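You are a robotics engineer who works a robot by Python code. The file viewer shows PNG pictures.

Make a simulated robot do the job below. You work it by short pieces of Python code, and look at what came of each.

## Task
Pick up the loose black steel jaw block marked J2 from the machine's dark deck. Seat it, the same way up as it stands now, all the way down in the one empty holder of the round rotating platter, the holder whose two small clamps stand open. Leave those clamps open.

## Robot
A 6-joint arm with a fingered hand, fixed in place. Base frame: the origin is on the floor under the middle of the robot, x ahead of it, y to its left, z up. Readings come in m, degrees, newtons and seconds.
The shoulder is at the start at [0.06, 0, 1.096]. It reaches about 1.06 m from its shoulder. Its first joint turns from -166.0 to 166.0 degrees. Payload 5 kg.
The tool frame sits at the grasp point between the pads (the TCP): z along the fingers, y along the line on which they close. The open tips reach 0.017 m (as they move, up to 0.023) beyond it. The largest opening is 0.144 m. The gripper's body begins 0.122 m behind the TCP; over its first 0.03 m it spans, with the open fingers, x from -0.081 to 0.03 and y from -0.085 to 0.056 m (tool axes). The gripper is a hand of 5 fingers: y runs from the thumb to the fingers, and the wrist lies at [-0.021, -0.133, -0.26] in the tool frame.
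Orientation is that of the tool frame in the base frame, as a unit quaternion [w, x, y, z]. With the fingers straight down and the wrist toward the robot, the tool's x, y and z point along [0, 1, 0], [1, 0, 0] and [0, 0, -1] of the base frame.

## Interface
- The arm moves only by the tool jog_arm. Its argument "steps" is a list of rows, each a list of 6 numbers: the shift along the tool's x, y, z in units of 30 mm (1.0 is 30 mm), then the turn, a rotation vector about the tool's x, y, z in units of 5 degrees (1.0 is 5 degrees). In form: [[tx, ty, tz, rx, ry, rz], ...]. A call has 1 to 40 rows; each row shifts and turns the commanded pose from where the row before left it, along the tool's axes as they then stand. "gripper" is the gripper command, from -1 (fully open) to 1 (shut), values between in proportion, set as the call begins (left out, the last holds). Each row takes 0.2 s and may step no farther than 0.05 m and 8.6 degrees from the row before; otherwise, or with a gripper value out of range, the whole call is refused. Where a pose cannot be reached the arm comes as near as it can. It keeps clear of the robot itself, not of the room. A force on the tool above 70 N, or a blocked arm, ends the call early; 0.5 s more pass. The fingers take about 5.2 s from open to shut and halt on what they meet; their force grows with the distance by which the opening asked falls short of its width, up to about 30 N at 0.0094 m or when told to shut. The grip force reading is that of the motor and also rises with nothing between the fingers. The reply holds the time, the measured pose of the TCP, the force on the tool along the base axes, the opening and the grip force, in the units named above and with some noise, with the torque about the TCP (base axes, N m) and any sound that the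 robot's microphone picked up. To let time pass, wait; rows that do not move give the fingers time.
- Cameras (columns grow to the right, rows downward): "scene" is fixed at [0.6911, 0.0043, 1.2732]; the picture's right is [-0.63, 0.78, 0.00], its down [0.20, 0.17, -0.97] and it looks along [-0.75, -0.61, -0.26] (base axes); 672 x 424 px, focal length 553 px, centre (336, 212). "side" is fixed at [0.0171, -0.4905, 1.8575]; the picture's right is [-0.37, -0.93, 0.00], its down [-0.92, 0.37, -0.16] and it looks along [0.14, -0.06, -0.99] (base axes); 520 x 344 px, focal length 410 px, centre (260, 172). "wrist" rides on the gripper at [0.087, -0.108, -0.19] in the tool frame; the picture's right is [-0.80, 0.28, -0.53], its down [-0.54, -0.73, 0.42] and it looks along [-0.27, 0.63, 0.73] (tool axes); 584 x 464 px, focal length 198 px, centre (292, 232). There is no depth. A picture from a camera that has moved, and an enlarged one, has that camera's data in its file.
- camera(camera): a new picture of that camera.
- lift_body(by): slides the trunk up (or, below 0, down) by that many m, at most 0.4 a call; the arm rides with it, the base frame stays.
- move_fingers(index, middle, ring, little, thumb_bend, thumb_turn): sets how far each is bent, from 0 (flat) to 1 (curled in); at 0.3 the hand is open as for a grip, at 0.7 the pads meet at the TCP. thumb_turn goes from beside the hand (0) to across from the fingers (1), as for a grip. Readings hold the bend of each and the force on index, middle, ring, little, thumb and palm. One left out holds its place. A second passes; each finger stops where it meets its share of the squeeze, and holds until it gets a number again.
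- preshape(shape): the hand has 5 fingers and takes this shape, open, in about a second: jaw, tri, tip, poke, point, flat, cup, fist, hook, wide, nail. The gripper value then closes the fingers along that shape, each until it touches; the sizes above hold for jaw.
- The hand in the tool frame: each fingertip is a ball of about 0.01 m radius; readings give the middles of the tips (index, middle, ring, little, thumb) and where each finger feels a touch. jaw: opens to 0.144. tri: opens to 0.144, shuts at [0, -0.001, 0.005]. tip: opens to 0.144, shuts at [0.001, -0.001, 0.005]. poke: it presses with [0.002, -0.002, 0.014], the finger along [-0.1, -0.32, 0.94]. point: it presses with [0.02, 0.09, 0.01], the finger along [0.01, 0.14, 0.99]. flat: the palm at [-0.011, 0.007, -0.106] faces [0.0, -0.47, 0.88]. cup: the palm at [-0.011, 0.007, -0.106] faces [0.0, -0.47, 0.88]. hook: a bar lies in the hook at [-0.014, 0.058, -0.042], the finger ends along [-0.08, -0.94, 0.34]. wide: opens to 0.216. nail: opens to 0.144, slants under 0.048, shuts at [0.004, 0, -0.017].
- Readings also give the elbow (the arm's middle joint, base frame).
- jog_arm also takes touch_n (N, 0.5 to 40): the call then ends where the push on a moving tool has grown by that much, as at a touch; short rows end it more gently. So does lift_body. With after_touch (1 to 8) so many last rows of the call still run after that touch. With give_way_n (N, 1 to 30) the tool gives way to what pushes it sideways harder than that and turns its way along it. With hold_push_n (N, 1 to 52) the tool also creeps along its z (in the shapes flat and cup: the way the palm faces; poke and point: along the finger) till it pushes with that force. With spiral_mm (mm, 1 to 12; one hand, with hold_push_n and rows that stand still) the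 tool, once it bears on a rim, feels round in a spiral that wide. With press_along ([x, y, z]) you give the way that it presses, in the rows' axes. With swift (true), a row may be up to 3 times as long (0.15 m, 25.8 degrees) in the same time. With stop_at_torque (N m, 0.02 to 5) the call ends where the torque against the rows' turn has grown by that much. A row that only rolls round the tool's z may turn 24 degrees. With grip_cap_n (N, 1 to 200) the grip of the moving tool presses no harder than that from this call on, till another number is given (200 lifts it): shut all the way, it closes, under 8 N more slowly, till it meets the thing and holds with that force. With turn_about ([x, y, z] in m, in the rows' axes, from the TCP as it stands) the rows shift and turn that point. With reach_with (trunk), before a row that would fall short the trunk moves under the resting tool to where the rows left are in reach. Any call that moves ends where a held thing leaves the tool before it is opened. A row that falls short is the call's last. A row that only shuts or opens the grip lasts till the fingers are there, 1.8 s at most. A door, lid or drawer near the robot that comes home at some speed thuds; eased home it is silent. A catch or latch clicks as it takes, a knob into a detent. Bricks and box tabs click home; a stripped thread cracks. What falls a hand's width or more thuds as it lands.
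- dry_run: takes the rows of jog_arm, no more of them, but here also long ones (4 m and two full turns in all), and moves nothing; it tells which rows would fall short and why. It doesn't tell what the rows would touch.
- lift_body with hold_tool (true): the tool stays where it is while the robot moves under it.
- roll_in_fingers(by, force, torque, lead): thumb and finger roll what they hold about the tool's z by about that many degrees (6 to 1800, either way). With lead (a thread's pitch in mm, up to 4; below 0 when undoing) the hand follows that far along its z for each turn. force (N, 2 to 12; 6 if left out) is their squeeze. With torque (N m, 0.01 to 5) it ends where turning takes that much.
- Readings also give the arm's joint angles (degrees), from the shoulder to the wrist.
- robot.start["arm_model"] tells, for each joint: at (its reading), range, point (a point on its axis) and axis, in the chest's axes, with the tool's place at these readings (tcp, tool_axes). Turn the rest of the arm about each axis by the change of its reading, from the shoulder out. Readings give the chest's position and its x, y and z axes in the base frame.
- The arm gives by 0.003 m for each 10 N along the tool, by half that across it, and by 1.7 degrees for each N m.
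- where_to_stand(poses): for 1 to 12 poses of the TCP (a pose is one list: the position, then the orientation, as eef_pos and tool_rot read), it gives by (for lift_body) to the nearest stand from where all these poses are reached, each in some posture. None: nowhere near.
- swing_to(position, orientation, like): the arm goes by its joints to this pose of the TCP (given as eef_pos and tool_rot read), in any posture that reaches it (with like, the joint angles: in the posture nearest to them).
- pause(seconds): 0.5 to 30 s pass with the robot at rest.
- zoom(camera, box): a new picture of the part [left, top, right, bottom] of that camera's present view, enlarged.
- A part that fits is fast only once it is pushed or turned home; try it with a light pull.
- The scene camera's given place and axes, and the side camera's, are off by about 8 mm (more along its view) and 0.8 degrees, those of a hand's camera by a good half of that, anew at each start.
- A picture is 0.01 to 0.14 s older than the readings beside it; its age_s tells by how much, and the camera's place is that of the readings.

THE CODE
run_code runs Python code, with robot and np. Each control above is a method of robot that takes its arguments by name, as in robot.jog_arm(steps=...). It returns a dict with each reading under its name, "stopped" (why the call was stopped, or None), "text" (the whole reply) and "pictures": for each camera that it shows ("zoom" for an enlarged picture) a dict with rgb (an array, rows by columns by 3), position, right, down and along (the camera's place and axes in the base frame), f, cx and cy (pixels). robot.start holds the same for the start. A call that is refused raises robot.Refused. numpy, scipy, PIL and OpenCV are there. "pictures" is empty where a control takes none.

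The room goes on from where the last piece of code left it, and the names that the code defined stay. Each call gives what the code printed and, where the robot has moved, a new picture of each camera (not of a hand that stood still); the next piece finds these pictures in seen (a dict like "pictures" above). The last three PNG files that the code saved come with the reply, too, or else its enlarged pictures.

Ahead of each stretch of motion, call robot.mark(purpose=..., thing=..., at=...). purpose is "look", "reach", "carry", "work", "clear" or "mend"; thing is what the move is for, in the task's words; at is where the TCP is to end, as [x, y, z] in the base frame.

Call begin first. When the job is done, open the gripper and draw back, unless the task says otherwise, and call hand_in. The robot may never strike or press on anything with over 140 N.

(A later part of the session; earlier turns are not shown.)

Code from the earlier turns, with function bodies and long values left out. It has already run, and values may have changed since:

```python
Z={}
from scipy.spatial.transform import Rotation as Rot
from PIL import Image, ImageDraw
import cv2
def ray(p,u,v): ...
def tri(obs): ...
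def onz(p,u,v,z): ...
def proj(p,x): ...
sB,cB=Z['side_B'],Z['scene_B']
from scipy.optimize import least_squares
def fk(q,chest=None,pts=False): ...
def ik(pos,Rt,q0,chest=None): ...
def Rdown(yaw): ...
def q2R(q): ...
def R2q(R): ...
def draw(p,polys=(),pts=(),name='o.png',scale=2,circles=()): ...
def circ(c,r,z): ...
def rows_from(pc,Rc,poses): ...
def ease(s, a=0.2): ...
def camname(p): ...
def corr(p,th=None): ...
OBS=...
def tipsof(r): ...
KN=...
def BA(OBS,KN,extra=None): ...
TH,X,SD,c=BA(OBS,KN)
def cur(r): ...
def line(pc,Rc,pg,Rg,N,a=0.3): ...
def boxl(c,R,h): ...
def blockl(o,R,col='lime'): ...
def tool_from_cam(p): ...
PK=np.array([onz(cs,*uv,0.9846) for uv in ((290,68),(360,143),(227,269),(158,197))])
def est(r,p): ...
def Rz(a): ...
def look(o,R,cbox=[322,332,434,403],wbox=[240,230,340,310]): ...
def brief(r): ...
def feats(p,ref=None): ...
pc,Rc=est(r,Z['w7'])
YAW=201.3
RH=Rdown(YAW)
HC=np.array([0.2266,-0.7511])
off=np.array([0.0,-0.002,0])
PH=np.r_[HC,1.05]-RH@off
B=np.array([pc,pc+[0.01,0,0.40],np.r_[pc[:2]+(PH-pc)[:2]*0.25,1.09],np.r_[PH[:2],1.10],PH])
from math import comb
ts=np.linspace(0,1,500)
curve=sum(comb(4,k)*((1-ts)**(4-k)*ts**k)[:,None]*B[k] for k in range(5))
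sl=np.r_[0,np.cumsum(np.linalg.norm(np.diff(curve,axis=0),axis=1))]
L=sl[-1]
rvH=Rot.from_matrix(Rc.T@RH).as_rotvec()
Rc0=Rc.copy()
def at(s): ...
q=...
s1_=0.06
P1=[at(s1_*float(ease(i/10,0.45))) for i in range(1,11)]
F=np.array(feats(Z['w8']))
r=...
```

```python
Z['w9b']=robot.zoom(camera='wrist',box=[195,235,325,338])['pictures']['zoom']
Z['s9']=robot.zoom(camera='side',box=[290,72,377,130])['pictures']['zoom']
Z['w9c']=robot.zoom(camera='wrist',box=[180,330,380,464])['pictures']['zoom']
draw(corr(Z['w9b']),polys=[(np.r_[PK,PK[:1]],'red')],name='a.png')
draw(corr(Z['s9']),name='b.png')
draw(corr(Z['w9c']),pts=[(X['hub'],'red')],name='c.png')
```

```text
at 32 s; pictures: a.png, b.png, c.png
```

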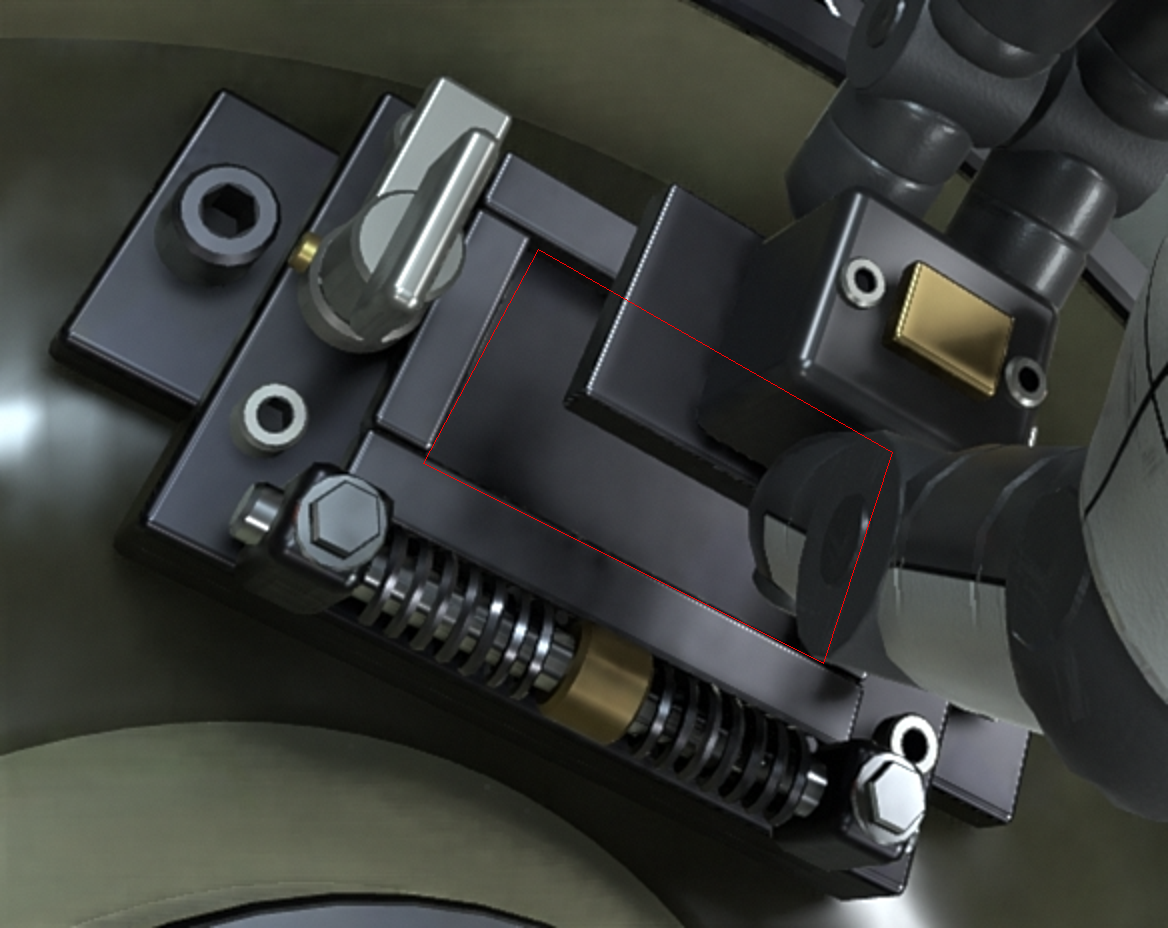

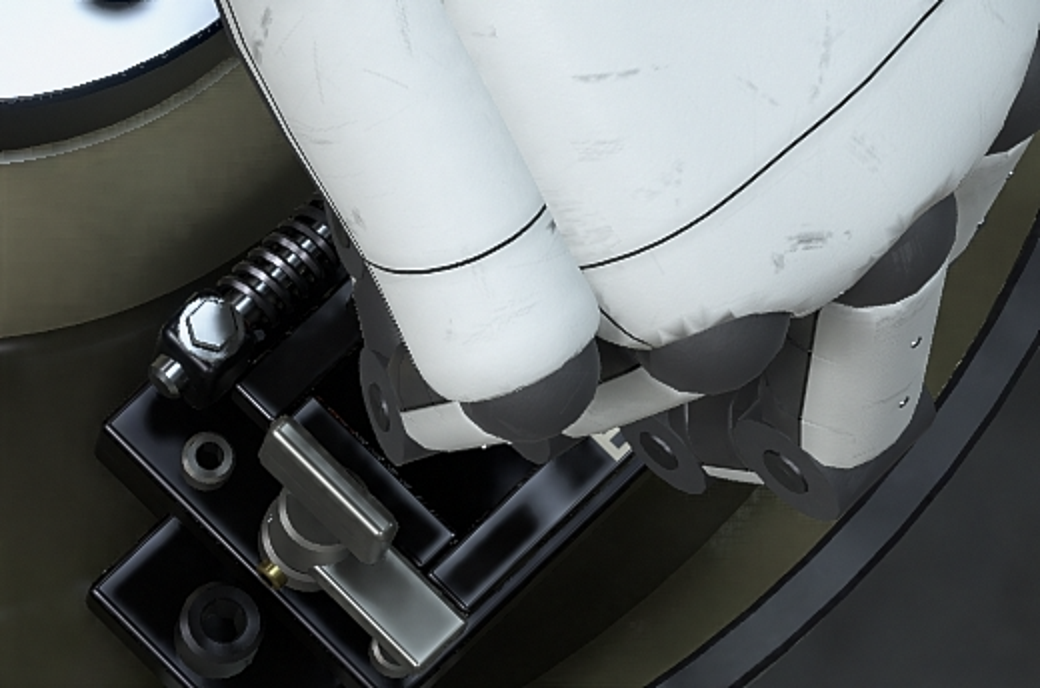

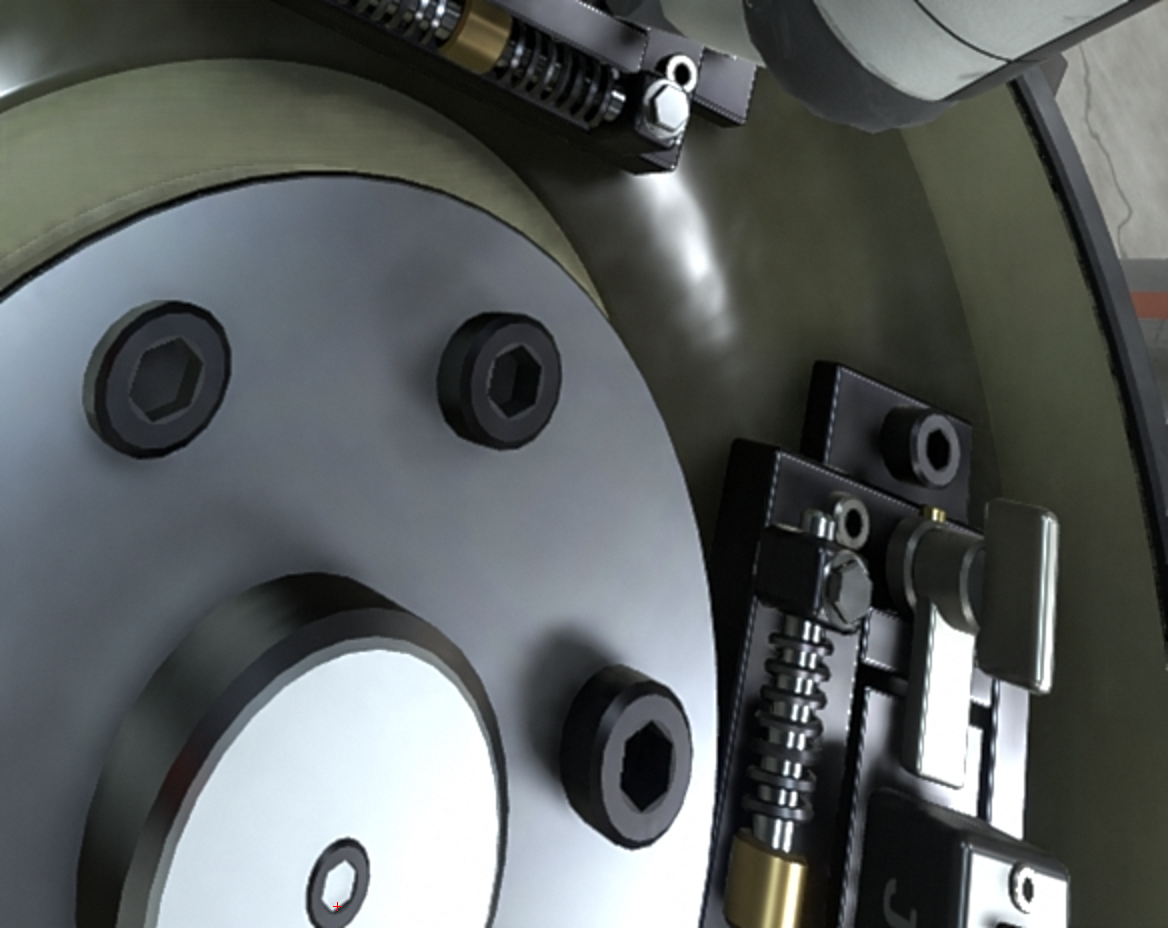

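```python
w9b,w9c,c9=Z['w9b'],Z['w9c'],Z['c9']
O2={k:list(v) for k,v in OBS.items()}
O2['hub'].append((w9c,169.5,442))
O2['Bbolt'].append((w9b,448,398));O2['Bscrew'].append((w9b,457,371.5))
O2['Bscrew2']=[(sB,318,27),(w9b,137,207)]
O2['Bbig2']=[(sB,400,36.5),(w9b,114.5,105)]
O2['wall_out_far']=[(sB,1200/3,441/3),(w9b,254,75.5),(c9,382/2,394/2)]
O2['wall_in_far']=[(sB,1140/3,384/3),(w9b,243,101.5),(c9,346/2,412/2)]
O2['end_in_a']=[(sB,1081/3,424/3),(w9b,265.5,119),(c9,388/2,421/2)]
O2['end_in_b']=[(sB,869/3,213/3),(w9b,215,224.5)]
O2['hscrew+']=[(w9b,513.5,190),(c9,523/2,28/2)]
O2['h+-']=[(w9b,293,196),(c9,231/2,215/2)]
TH2,X2,SD2,c=BA(O2,KN);print(c);print(TH2.reshape(3,6));TH=TH2
for n in list(X2)[7:]: print(n,X2[n],tri([(corr(p),u,v) for p,u,v in O2[n]])[1])
zw=np.mean([X2[k][2] for k in ('wall_out_far','wall_in_far','end_in_a','Bletter')]);cs=corr(sB)
WO=np.array([onz(cs,u/3,v/3,zw) for u,v in ((856,109),(1200,441),(700,912),(353,578))])
PK=np.array([onz(cs,u/3,v/3,zw) for u,v in ((869,213),(1081,424),(685,804),(473,591))])
ax=WO[2]+WO[3]-WO[0]-WO[1];hy=np.degrees(np.arctan2(ax[1],ax[0]))-90
print('holder',zw,WO.mean(0),PK.mean(0),hy)
# block pose from wrist + scene
m=[((0.0164,-0.0315,0.007),w9b,293,196),((-0.0164,-0.0315,0.007),w9b,336.5,92),((0,-0.013,0.0373),w9b,432,140.5),((0,0.013,0.0373),w9b,513.5,190),((0,0,0.0391),w9b,477,163.5),
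   ((0.0164,-0.0315,0.007),c9,115.5,107.5),((0.0164,0.0315,0.007),c9,290,126),((-0.0164,0.0315,0.007),c9,351.5,99),((0,0.013,0.0373),c9,261.5,14),((0.0164,0.0315,0.0),c9,291.5,148),((0.0164,-0.0315,0.0),c9,117.5,130)]
def fitblock(m,x0):
    def f(v):
        R=Rot.from_rotvec(v[3:]).as_matrix()@Rz(hy);return np.concatenate([proj(corr(p),v[:3]+R@a)-[u,w] for a,p,u,w in m])
    s=least_squares(f,np.r_[x0,0,0,0]);return s.x[:3],np.degrees(s.x[3:]),s.fun.round(1)
bo,br,e=fitblock(m,[0.227,-0.751,1.023]);print(bo,br,e)
HC=(WO.mean(0)+PK.mean(0))[:2]/2;print('offset in holder axes',Rz(hy).T@(bo-np.r_[HC,zw]))
```

```text
9.191351192739395
[[-0.0033 -0.0014 -0.0064 -0.0037  0.0049 -0.0017]
 [ 0.003   0.0021  0.0016 -0.0047  0.0009  0.0019]
 [-0.0038  0.0009 -0.003  -0.0003 -0.0008  0.0046]]
deck1 [-0.0755 -0.4397  0.7447] [0.0002 0.0003 0.0002 0.0004]
deck2 [-0.0754 -0.6194  0.7447] [0.0002 0.0002 0.0004]
plate near [-0.1018 -0.4306  0.9526] [0.0002 0.0002]
plate far [-0.1025 -0.7478  0.9525] [0.0002 0.0002 0.0004 0.0002]
J1gold [ 0.3096 -0.5556  1.0159] [0.0004 0.0004]
J1screw a [ 0.3218 -0.5506  1.0137] [0. 0.]
J1screw b [ 0.2976 -0.5605  1.0136] [0. 0.]
hub [ 0.3666 -0.6963  1.0491] [0.0002 0.0002 0.0002]
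Bbolt [ 0.2447 -0.6969  1.0017] [0.0003 0.0001 0.0002]
Bscrew [ 0.2265 -0.6911  0.9814] [0.0002 0.0001 0.0002]
Bbig [ 0.197  -0.6812  0.9799] [0.0003 0.0003]
Bletter [ 0.2021 -0.7625  0.9843] [0.0001 0.0001]
Bscrew2 [ 0.2691 -0.7969  0.9811] [0.0001 0.0001]
Bbig2 [ 0.2544 -0.8244  0.9802] [0.0001 0.0001]
wall_out_far [ 0.2141 -0.8055  0.9837] [0.0002 0.0003 0.0002]
wall_in_far [ 0.2235 -0.8013  0.9839] [0.0001 0.0001 0.0001]
end_in_a [ 0.2214 -0.7924  0.9837] [0.0001 0.0001 0.0001]
end_in_b [ 0.2564 -0.7787  0.9844] [0.0002 0.0002]
hscrew+ [ 0.2238 -0.7385  1.0606] [0.0001 0.0001]
h+- [ 0.256  -0.7736  1.0308] [0.0001 0.0001]
holder 0.9839029800435006 [ 0.2255 -0.7531  0.9839] [ 0.2256 -0.7531  0.9839] 21.570167530508698
[ 0.2289 -0.7505  1.0233] [ 0.0039 -0.5871  0.3692] [-0.3 -0.2 -0.3  0.2 -0.2  0.2  0.  -0.1  0.4  0.2  0.7  0.5 -0.1  0.1 -1.6 -0.2  0.7 -0.1  0.  -0.1  0.6 -0.6]
offset in holder axes [0.0041 0.0012 0.0394]
at 32 s; pictures: none, as the robot has not moved
```

```python
pc,Rc=est(r,Z['w9'])
dR=Rot.from_rotvec(np.radians([0,0.4,-0.3])).as_matrix()
bt=Rc.T@(bo-pc);print('block bottom in tool',bt)
Rg=dR@Rc;pg=np.r_[HC,zw+0.005]-Rg@bt
robot.mark(purpose='carry',thing='jaw block J2',at=[float(pg[0]),float(pg[1]),1.003])
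r=robot.jog_arm(steps=rows_from(pc,Rc,line(pc,Rc,pg,Rg,8,0.4))+[[0]*6]*2);brief(r);r10=r
w=robot.zoom(camera='wrist',box=[195,235,325,338])['pictures']['zoom'];c=robot.zoom(camera='scene',box=[105,200,235,285])['pictures']['zoom']
Z['w10'],Z['c10']=w,c
pe,Re=est(r,w);print(pg,pe)
for p,n in ((w,'a'),(c,'b')): draw(corr(p),polys=blockl(np.r_[HC,zw+0.005],Rz(hy))+[(np.r_[PK,PK[:1]],'red')],name=n+'.png')
```

```text
block bottom in tool [-0.0004 -0.0024  0.0265]
time_s 35.1; eef_pos [0.2216, -0.754, 1.0147]; mean force [-0.13, -0.22, -4.03]; wrist_torque [0.0, 0.02, -0.02]; opening 0.0228; gripper_force 30.1; finger forces [13.1, 14.0, 0.1, 0.0, 26.9, 0.0]; touch [[0.0125, 0.0119, 0.0064], [-0.013, 0.0135, 0.0045], None, None, [-0.0006, -0.0182, 0.0039]]; stopped None; tips [[0.0124, 0.019, 0.0066], [-0.0123, 0.0197, 0.0045], [-0.0014, -0.0249, 0.0047]]

[ 0.2237 -0.7544  1.0154] [ 0.2216 -0.7541  1.0153]
at 35 s; pictures: scene, wrist, side, a.png, b.png
```

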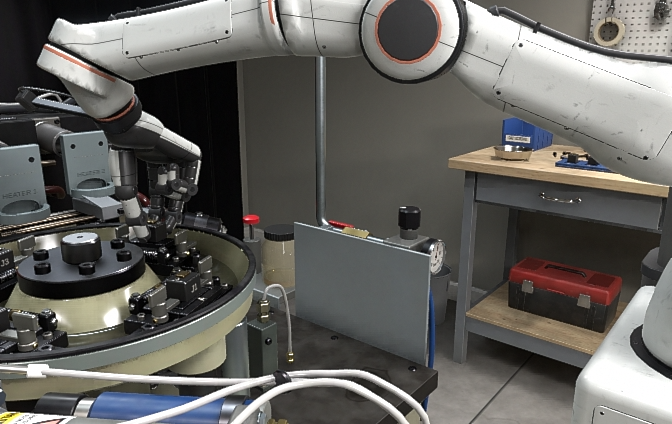

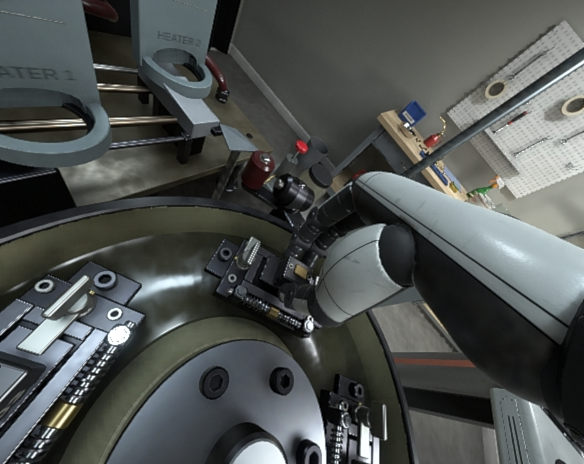

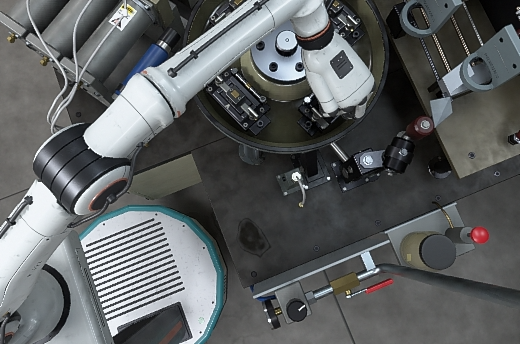

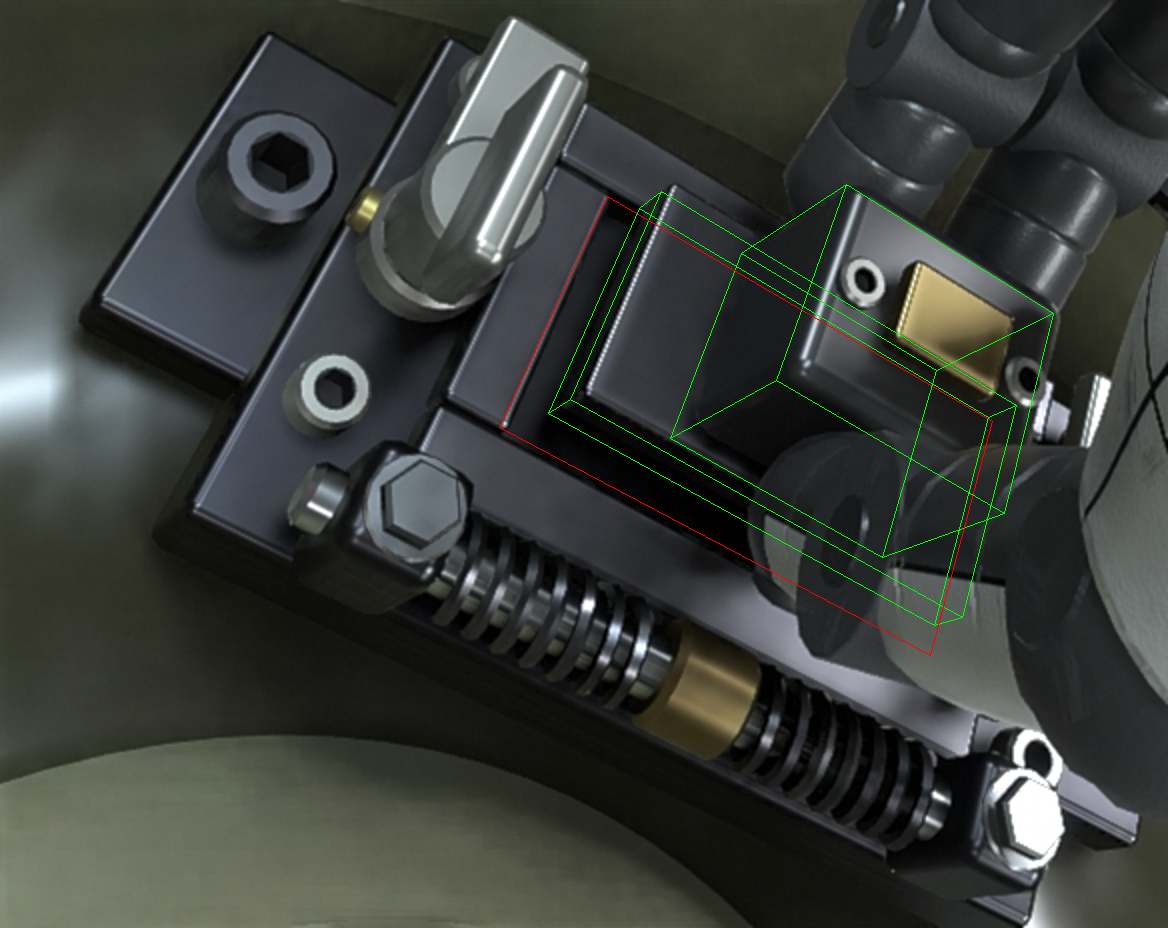

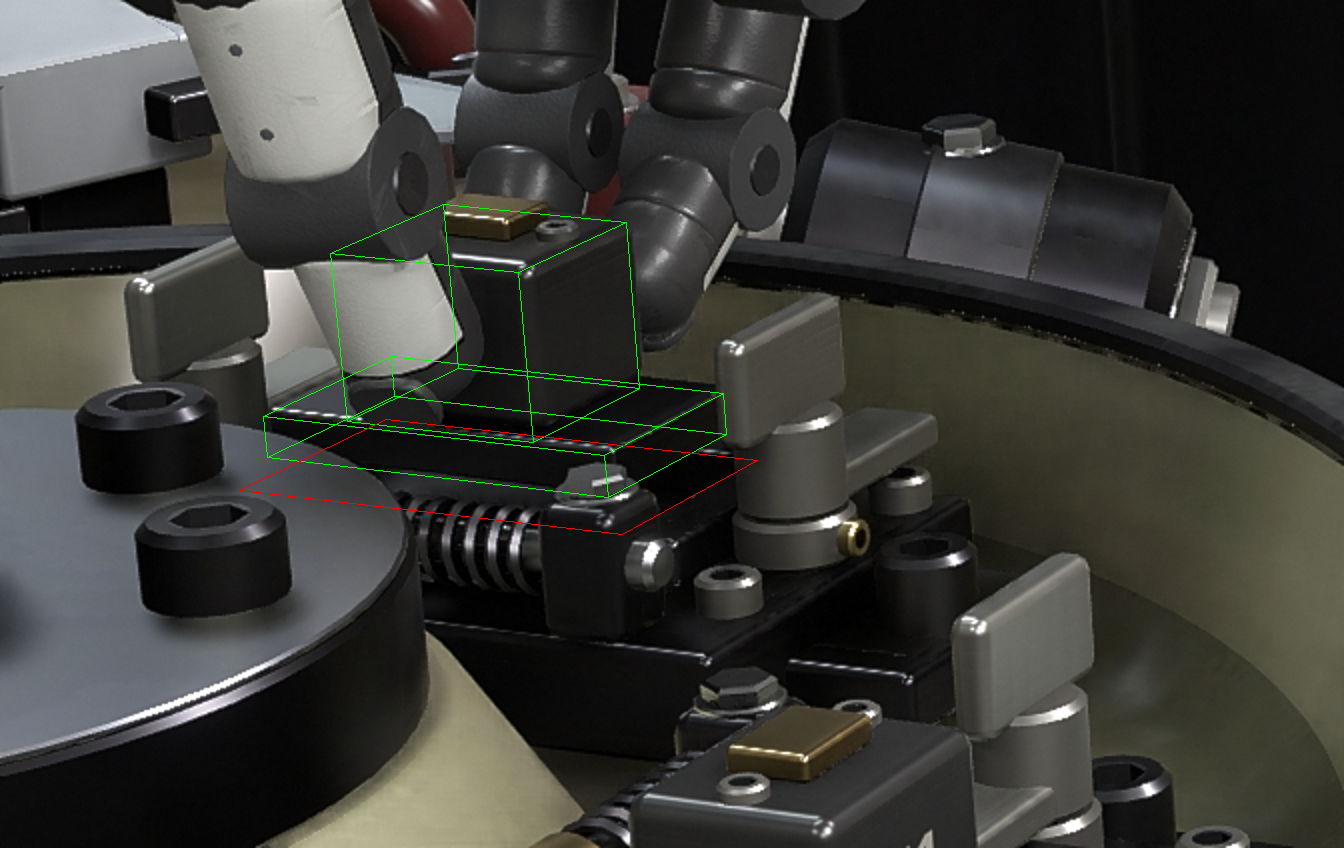

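```python
pc,Rc=pe,Re
d=np.array([0.0018,-0.0001,0])
poses=[(pc+d*min(1,i/2)+[0,0,-z],Rc) for i,z in enumerate([0.0012,0.0028,0.0045,0.0065,0.0085,0.010,0.0112,0.0122,0.0130,0.0138,0.0146,0.0154],1)]
r=robot.jog_arm(steps=rows_from(pc,Rc,poses),touch_n=6);print(r['text']);r11=r
w=robot.zoom(camera='wrist',box=[195,235,325,338])['pictures']['zoom'];c=robot.zoom(camera='scene',box=[105,200,235,285])['pictures']['zoom']
Z['w11'],Z['c11']=w,c
pe,Re=est(r,w);print(pe)
for p,n in ((w,'a'),(c,'b')): draw(corr(p),polys=blockl(np.r_[HC,0.9766],Rz(hy)),pts=[(np.r_[HC,1.0159],'red')],name=n+'.png')
```

```text
time_s: 37.7
eef_pos: [0.224, -0.755, 1.0016]
tool_rot: [0.005, 0.825, -0.565, -0.001]
force: [-0.6, 0.6, 1.4]
wrist_torque: [0.04, 0.0, -0.02]
opening: 0.0232
gripper_force: 30.0
shape: tri
bend: [0.65, 0.65, 1.0, 1.0, 0.61, 1.0]
finger forces: [13.7, 14.6, 0.0, 0.1, 27.5, 0.1]
fingertips: [[0.0124, 0.019, 0.0066], [-0.0123, 0.0197, 0.0045], [-0.0354, -0.0058, -0.0929], [-0.0515, -0.0087, -0.1005], [-0.0014, -0.0249, 0.0047]]
touch: [[0.0122, 0.0119, 0.0052], [-0.0127, 0.0128, 0.0054], -, -, [-0.0012, -0.0171, 0.0038]]
joint angles: [67.6, 60.6, 0.0, 40.0, -68.1, 98.5, 67.5]
elbow: [0.1828, -0.3041, 1.3021]
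joints allow a turn about the tool's z of: [0.0, -70.0]
trunk travel left (down, up): [-0.57, 0.02]
chest position: [-0.0002, -0.002, 1.1602]
chest axes: [[1.0, 0.0, -0.0003], [0.0, 1.0, 0.0018], [0.0003, -0.0018, 1.0]]
[ 0.2236 -0.7544  1.0022]
at 38 s; pictures: scene, wrist, side, a.png, b.png
```

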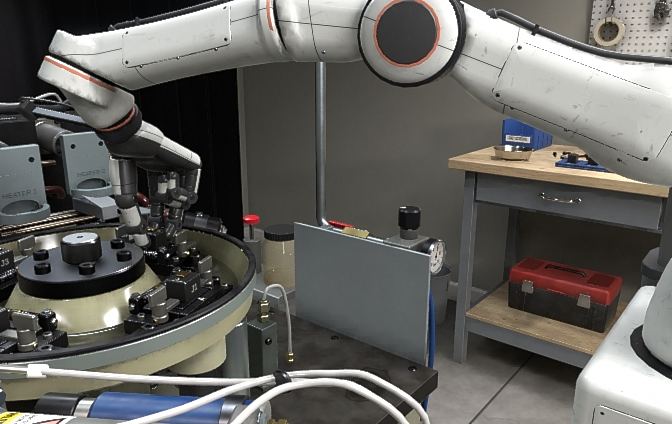

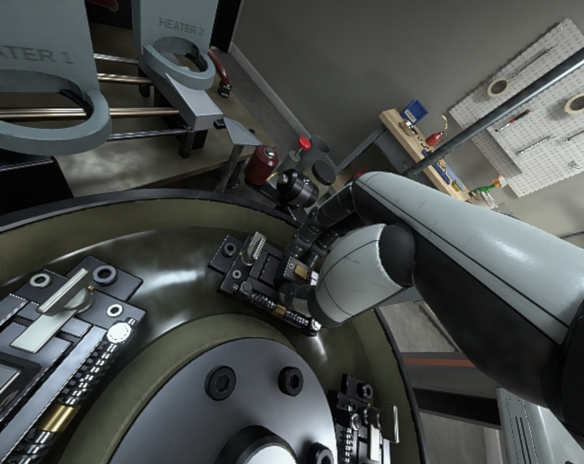

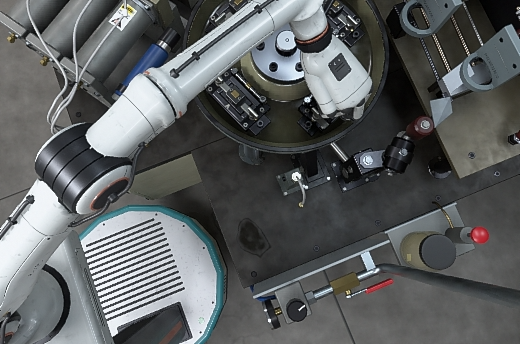

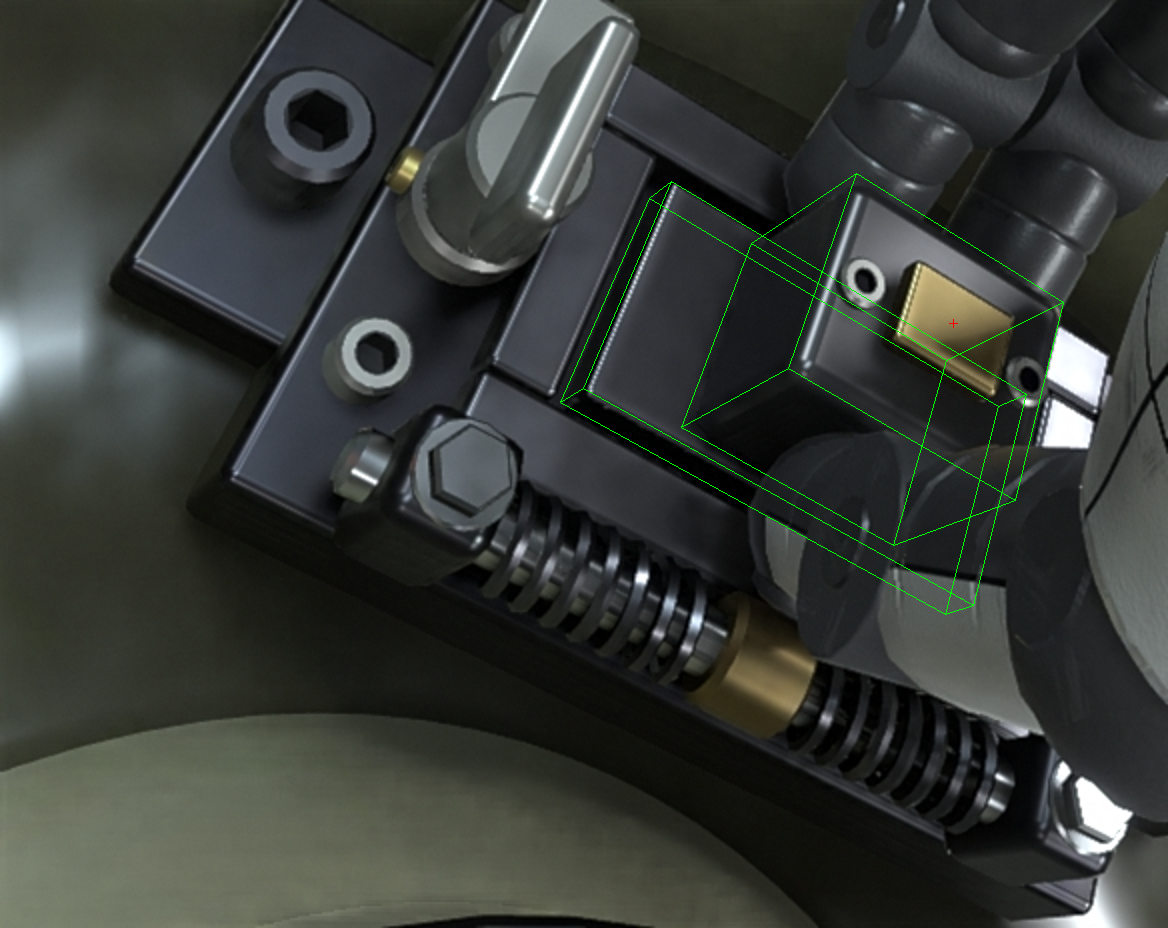

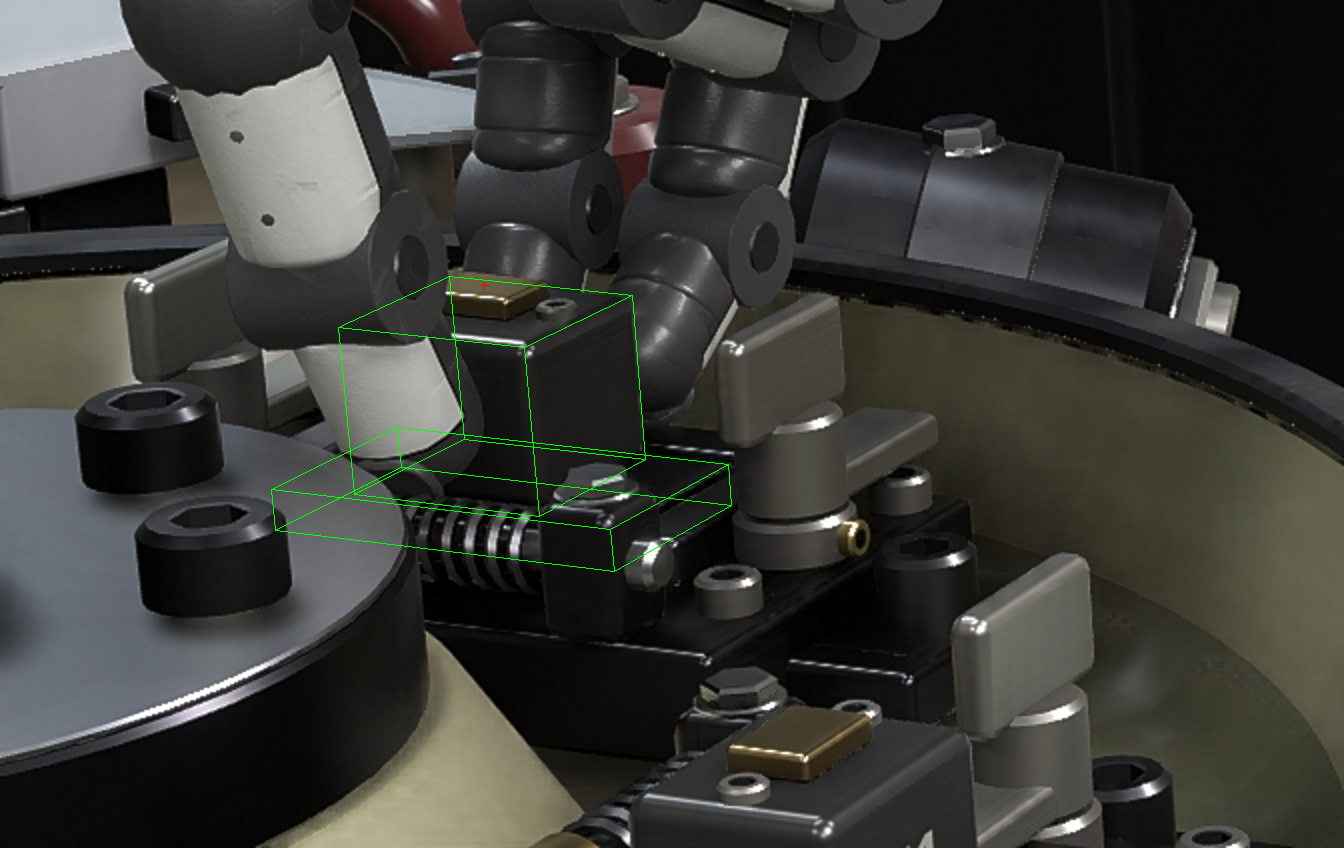

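```python
END=np.array([0.10,-0.57,1.15])
robot.mark(purpose='clear',thing='jaw block J2',at=END.tolist())
pc,Rc=pe,Re
B=np.array([pc,pc+[0,0,0.07],pc+[0,0,0.12],np.r_[pc[:2]+(END-pc)[:2]*0.3,1.14],END])
curve=sum(comb(4,k)*((1-ts)**(4-k)*ts**k)[:,None]*B[k] for k in range(5))
sl=np.r_[0,np.cumsum(np.linalg.norm(np.diff(curve,axis=0),axis=1))];L=sl[-1]
N=20;poses=[(np.array([np.interp(L*float(ease(i/N,0.18)),sl,curve[:,k]) for k in range(3)]),Rc) for i in range(1,N+1)]
print(np.array([p-pc for p,_ in poses[:7]]))
rows=rows_from(pc,Rc,poses);dr=robot.dry_run(steps=rows)['text'];print(dr)
r=robot.jog_arm(steps=[[0]*6],gripper=0.555);brief(r)
if max(r['finger forces'])<2.5 and 'every row is in reach' in dr:
    r=robot.jog_arm(steps=rows,gripper=-1.0);print(r['text'])
    Z['sF']=robot.zoom(camera='side',box=[290,72,377,130])['pictures']['zoom']
    Z['cF']=robot.zoom(camera='scene',box=[115,212,227,283])['pictures']['zoom']
    Image.fromarray(np.hstack([sB['rgb'],Z['sF']['rgb']]).astype(np.uint8)).save('a.png')
    Image.fromarray(np.hstack([cB['rgb'],Z['cF']['rgb']]).astype(np.uint8)).save('b.png')
```

```text
[[-0.      0.      0.0027]
 [-0.      0.      0.0106]
 [-0.0001  0.0002  0.0239]
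 [-0.0006  0.0009  0.042 ]
 [-0.0021  0.0031  0.0609]
 [-0.0053  0.0079  0.0791]
 [-0.0108  0.0161  0.0953]]
every row is in reach
fingertips at the last pose, as now bent (base frame): [[0.087, -0.588, 1.143], [0.077, -0.565, 1.144], [0.095, -0.535, 1.242], [0.091, -0.518, 1.249], [0.124, -0.56, 1.144]]
time_s 39.9; eef_pos [0.2214, -0.7537, 1.0034]; mean force [-0.59, -0.13, -0.49]; wrist_torque [0.01, 0.02, -0.05]; opening 0.0336; gripper_force 0.0; finger forces [0.0, 0.0, 0.0, 0.1, 2.1, 0.0]; touch [None, None, None, None, [0.0031, -0.0337, 0.0111]]; stopped None; tips [[0.012, 0.0245, 0.0064], [-0.0126, 0.0236, 0.0056], [-0.0011, -0.0286, 0.0024]]

time_s: 44.9
eef_pos: [0.1011, -0.5702, 1.1488]
tool_rot: [0.004, 0.823, -0.568, -0.004]
force: [0.2, 0.2, -0.1]
wrist_torque: [-0.04, 0.02, 0.0]
opening: 0.1418
gripper_force: 0.0
shape: tri
bend: [0.31, 0.3, 0.95, 0.96, 0.31, 0.97]
finger forces: [0.0, 0.0, 0.0, 0.0, 0.1, 0.1]
fingertips: [[0.0119, 0.0817, 0.0045], [-0.0119, 0.0821, 0.0063], [-0.0354, -0.0098, -0.0791], [-0.051, -0.0113, -0.088], [0.0, -0.0833, 0.0032]]
joint angles: [72.2, 13.9, 0.0, 93.7, -65.3, 88.6, 72.6]
elbow: [0.0973, -0.1186, 1.4961]
joints allow a turn about the tool's z of: [70.0, -190.0]
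trunk travel left (down, up): [-0.57, 0.02]
chest position: [-0.0002, -0.0012, 1.1606]
chest axes: [[1.0, 0.0, 0.0001], [0.0, 1.0, 0.0011], [-0.0001, -0.0011, 1.0]]
at 45 s; pictures: scene, wrist, side, a.png, b.png
```

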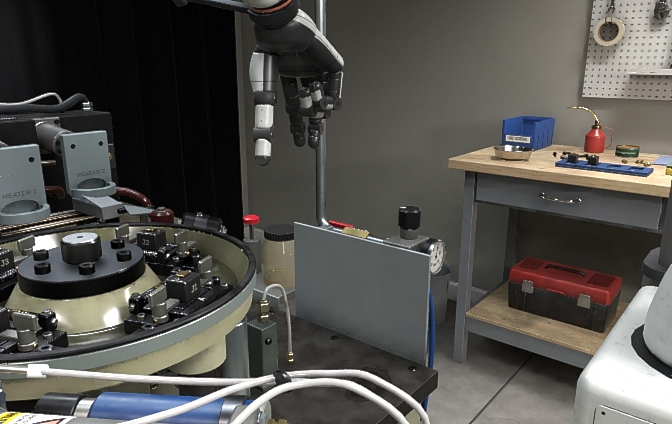

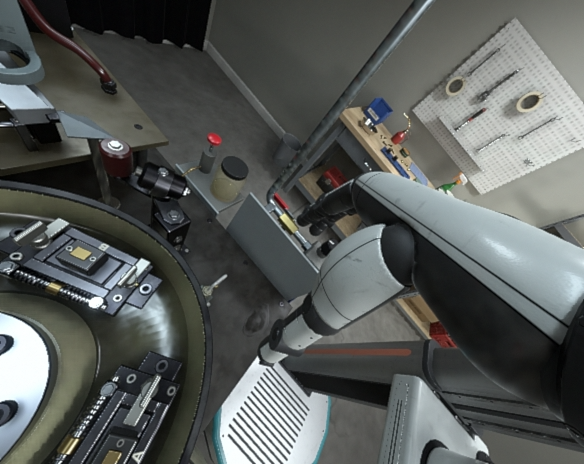

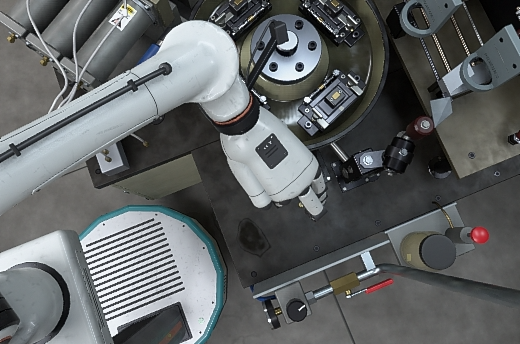

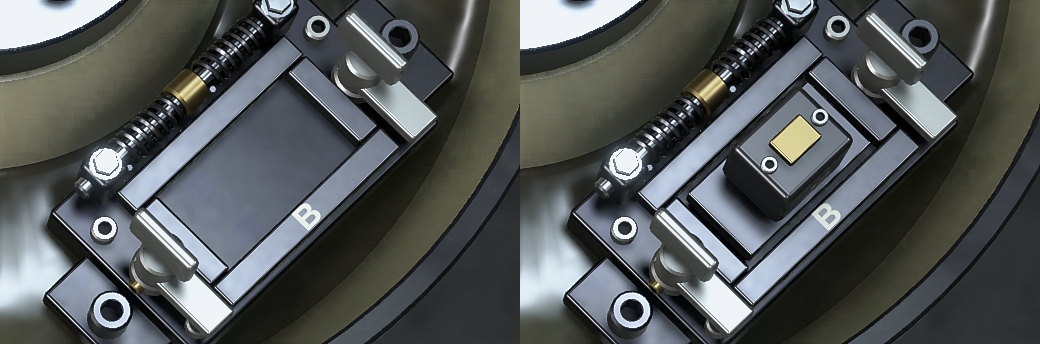

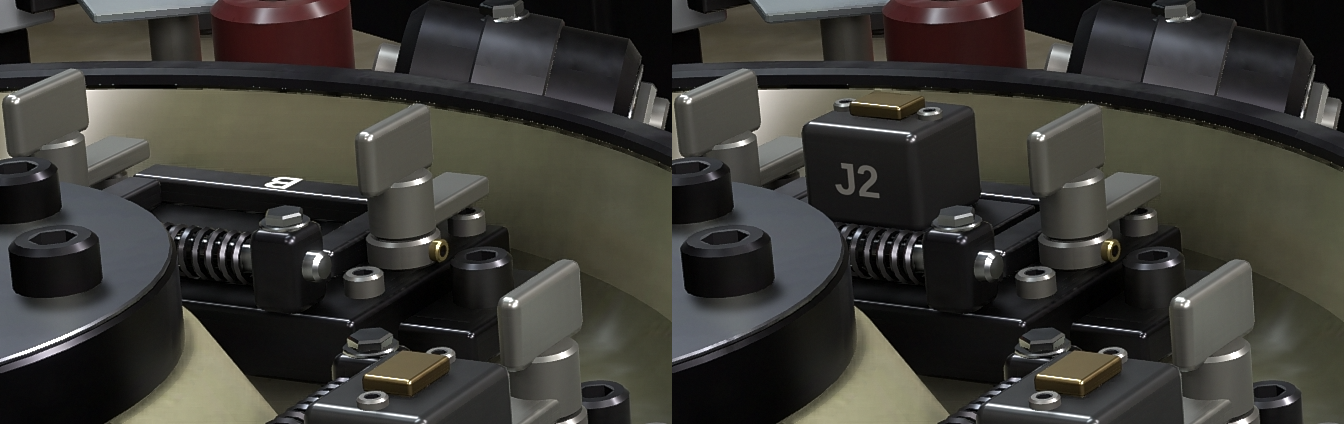

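```python
sF,cF=corr(Z['sF']),corr(Z['cF'])
print('J2 screws',tri([(sF,249.5,164.5),(cF,258,110)]),tri([(sF,300,117),(cF,173,102)]))
print('J2 gold',tri([(sF,275,139),(cF,215,97)]))
print('J1',X2['J1screw a'],X2['J1screw b'],X2['J1gold'],'pocket centre',HC)
```

```text
J2 screws (array([ 0.2211, -0.7415,  1.0142]), array([0., 0.])) (array([ 0.2309, -0.7658,  1.0139]), array([0.0002, 0.0002]))
J2 gold (array([ 0.226 , -0.7532,  1.0166]), array([0.0002, 0.0002]))
J1 [ 0.3218 -0.5506  1.0137] [ 0.2976 -0.5605  1.0136] [ 0.3096 -0.5556  1.0159] pocket centre [ 0.2255 -0.7531]
at 45 s; pictures: none, as the robot has not moved
```

Request:
hand_in()

```text
Handed in.
```

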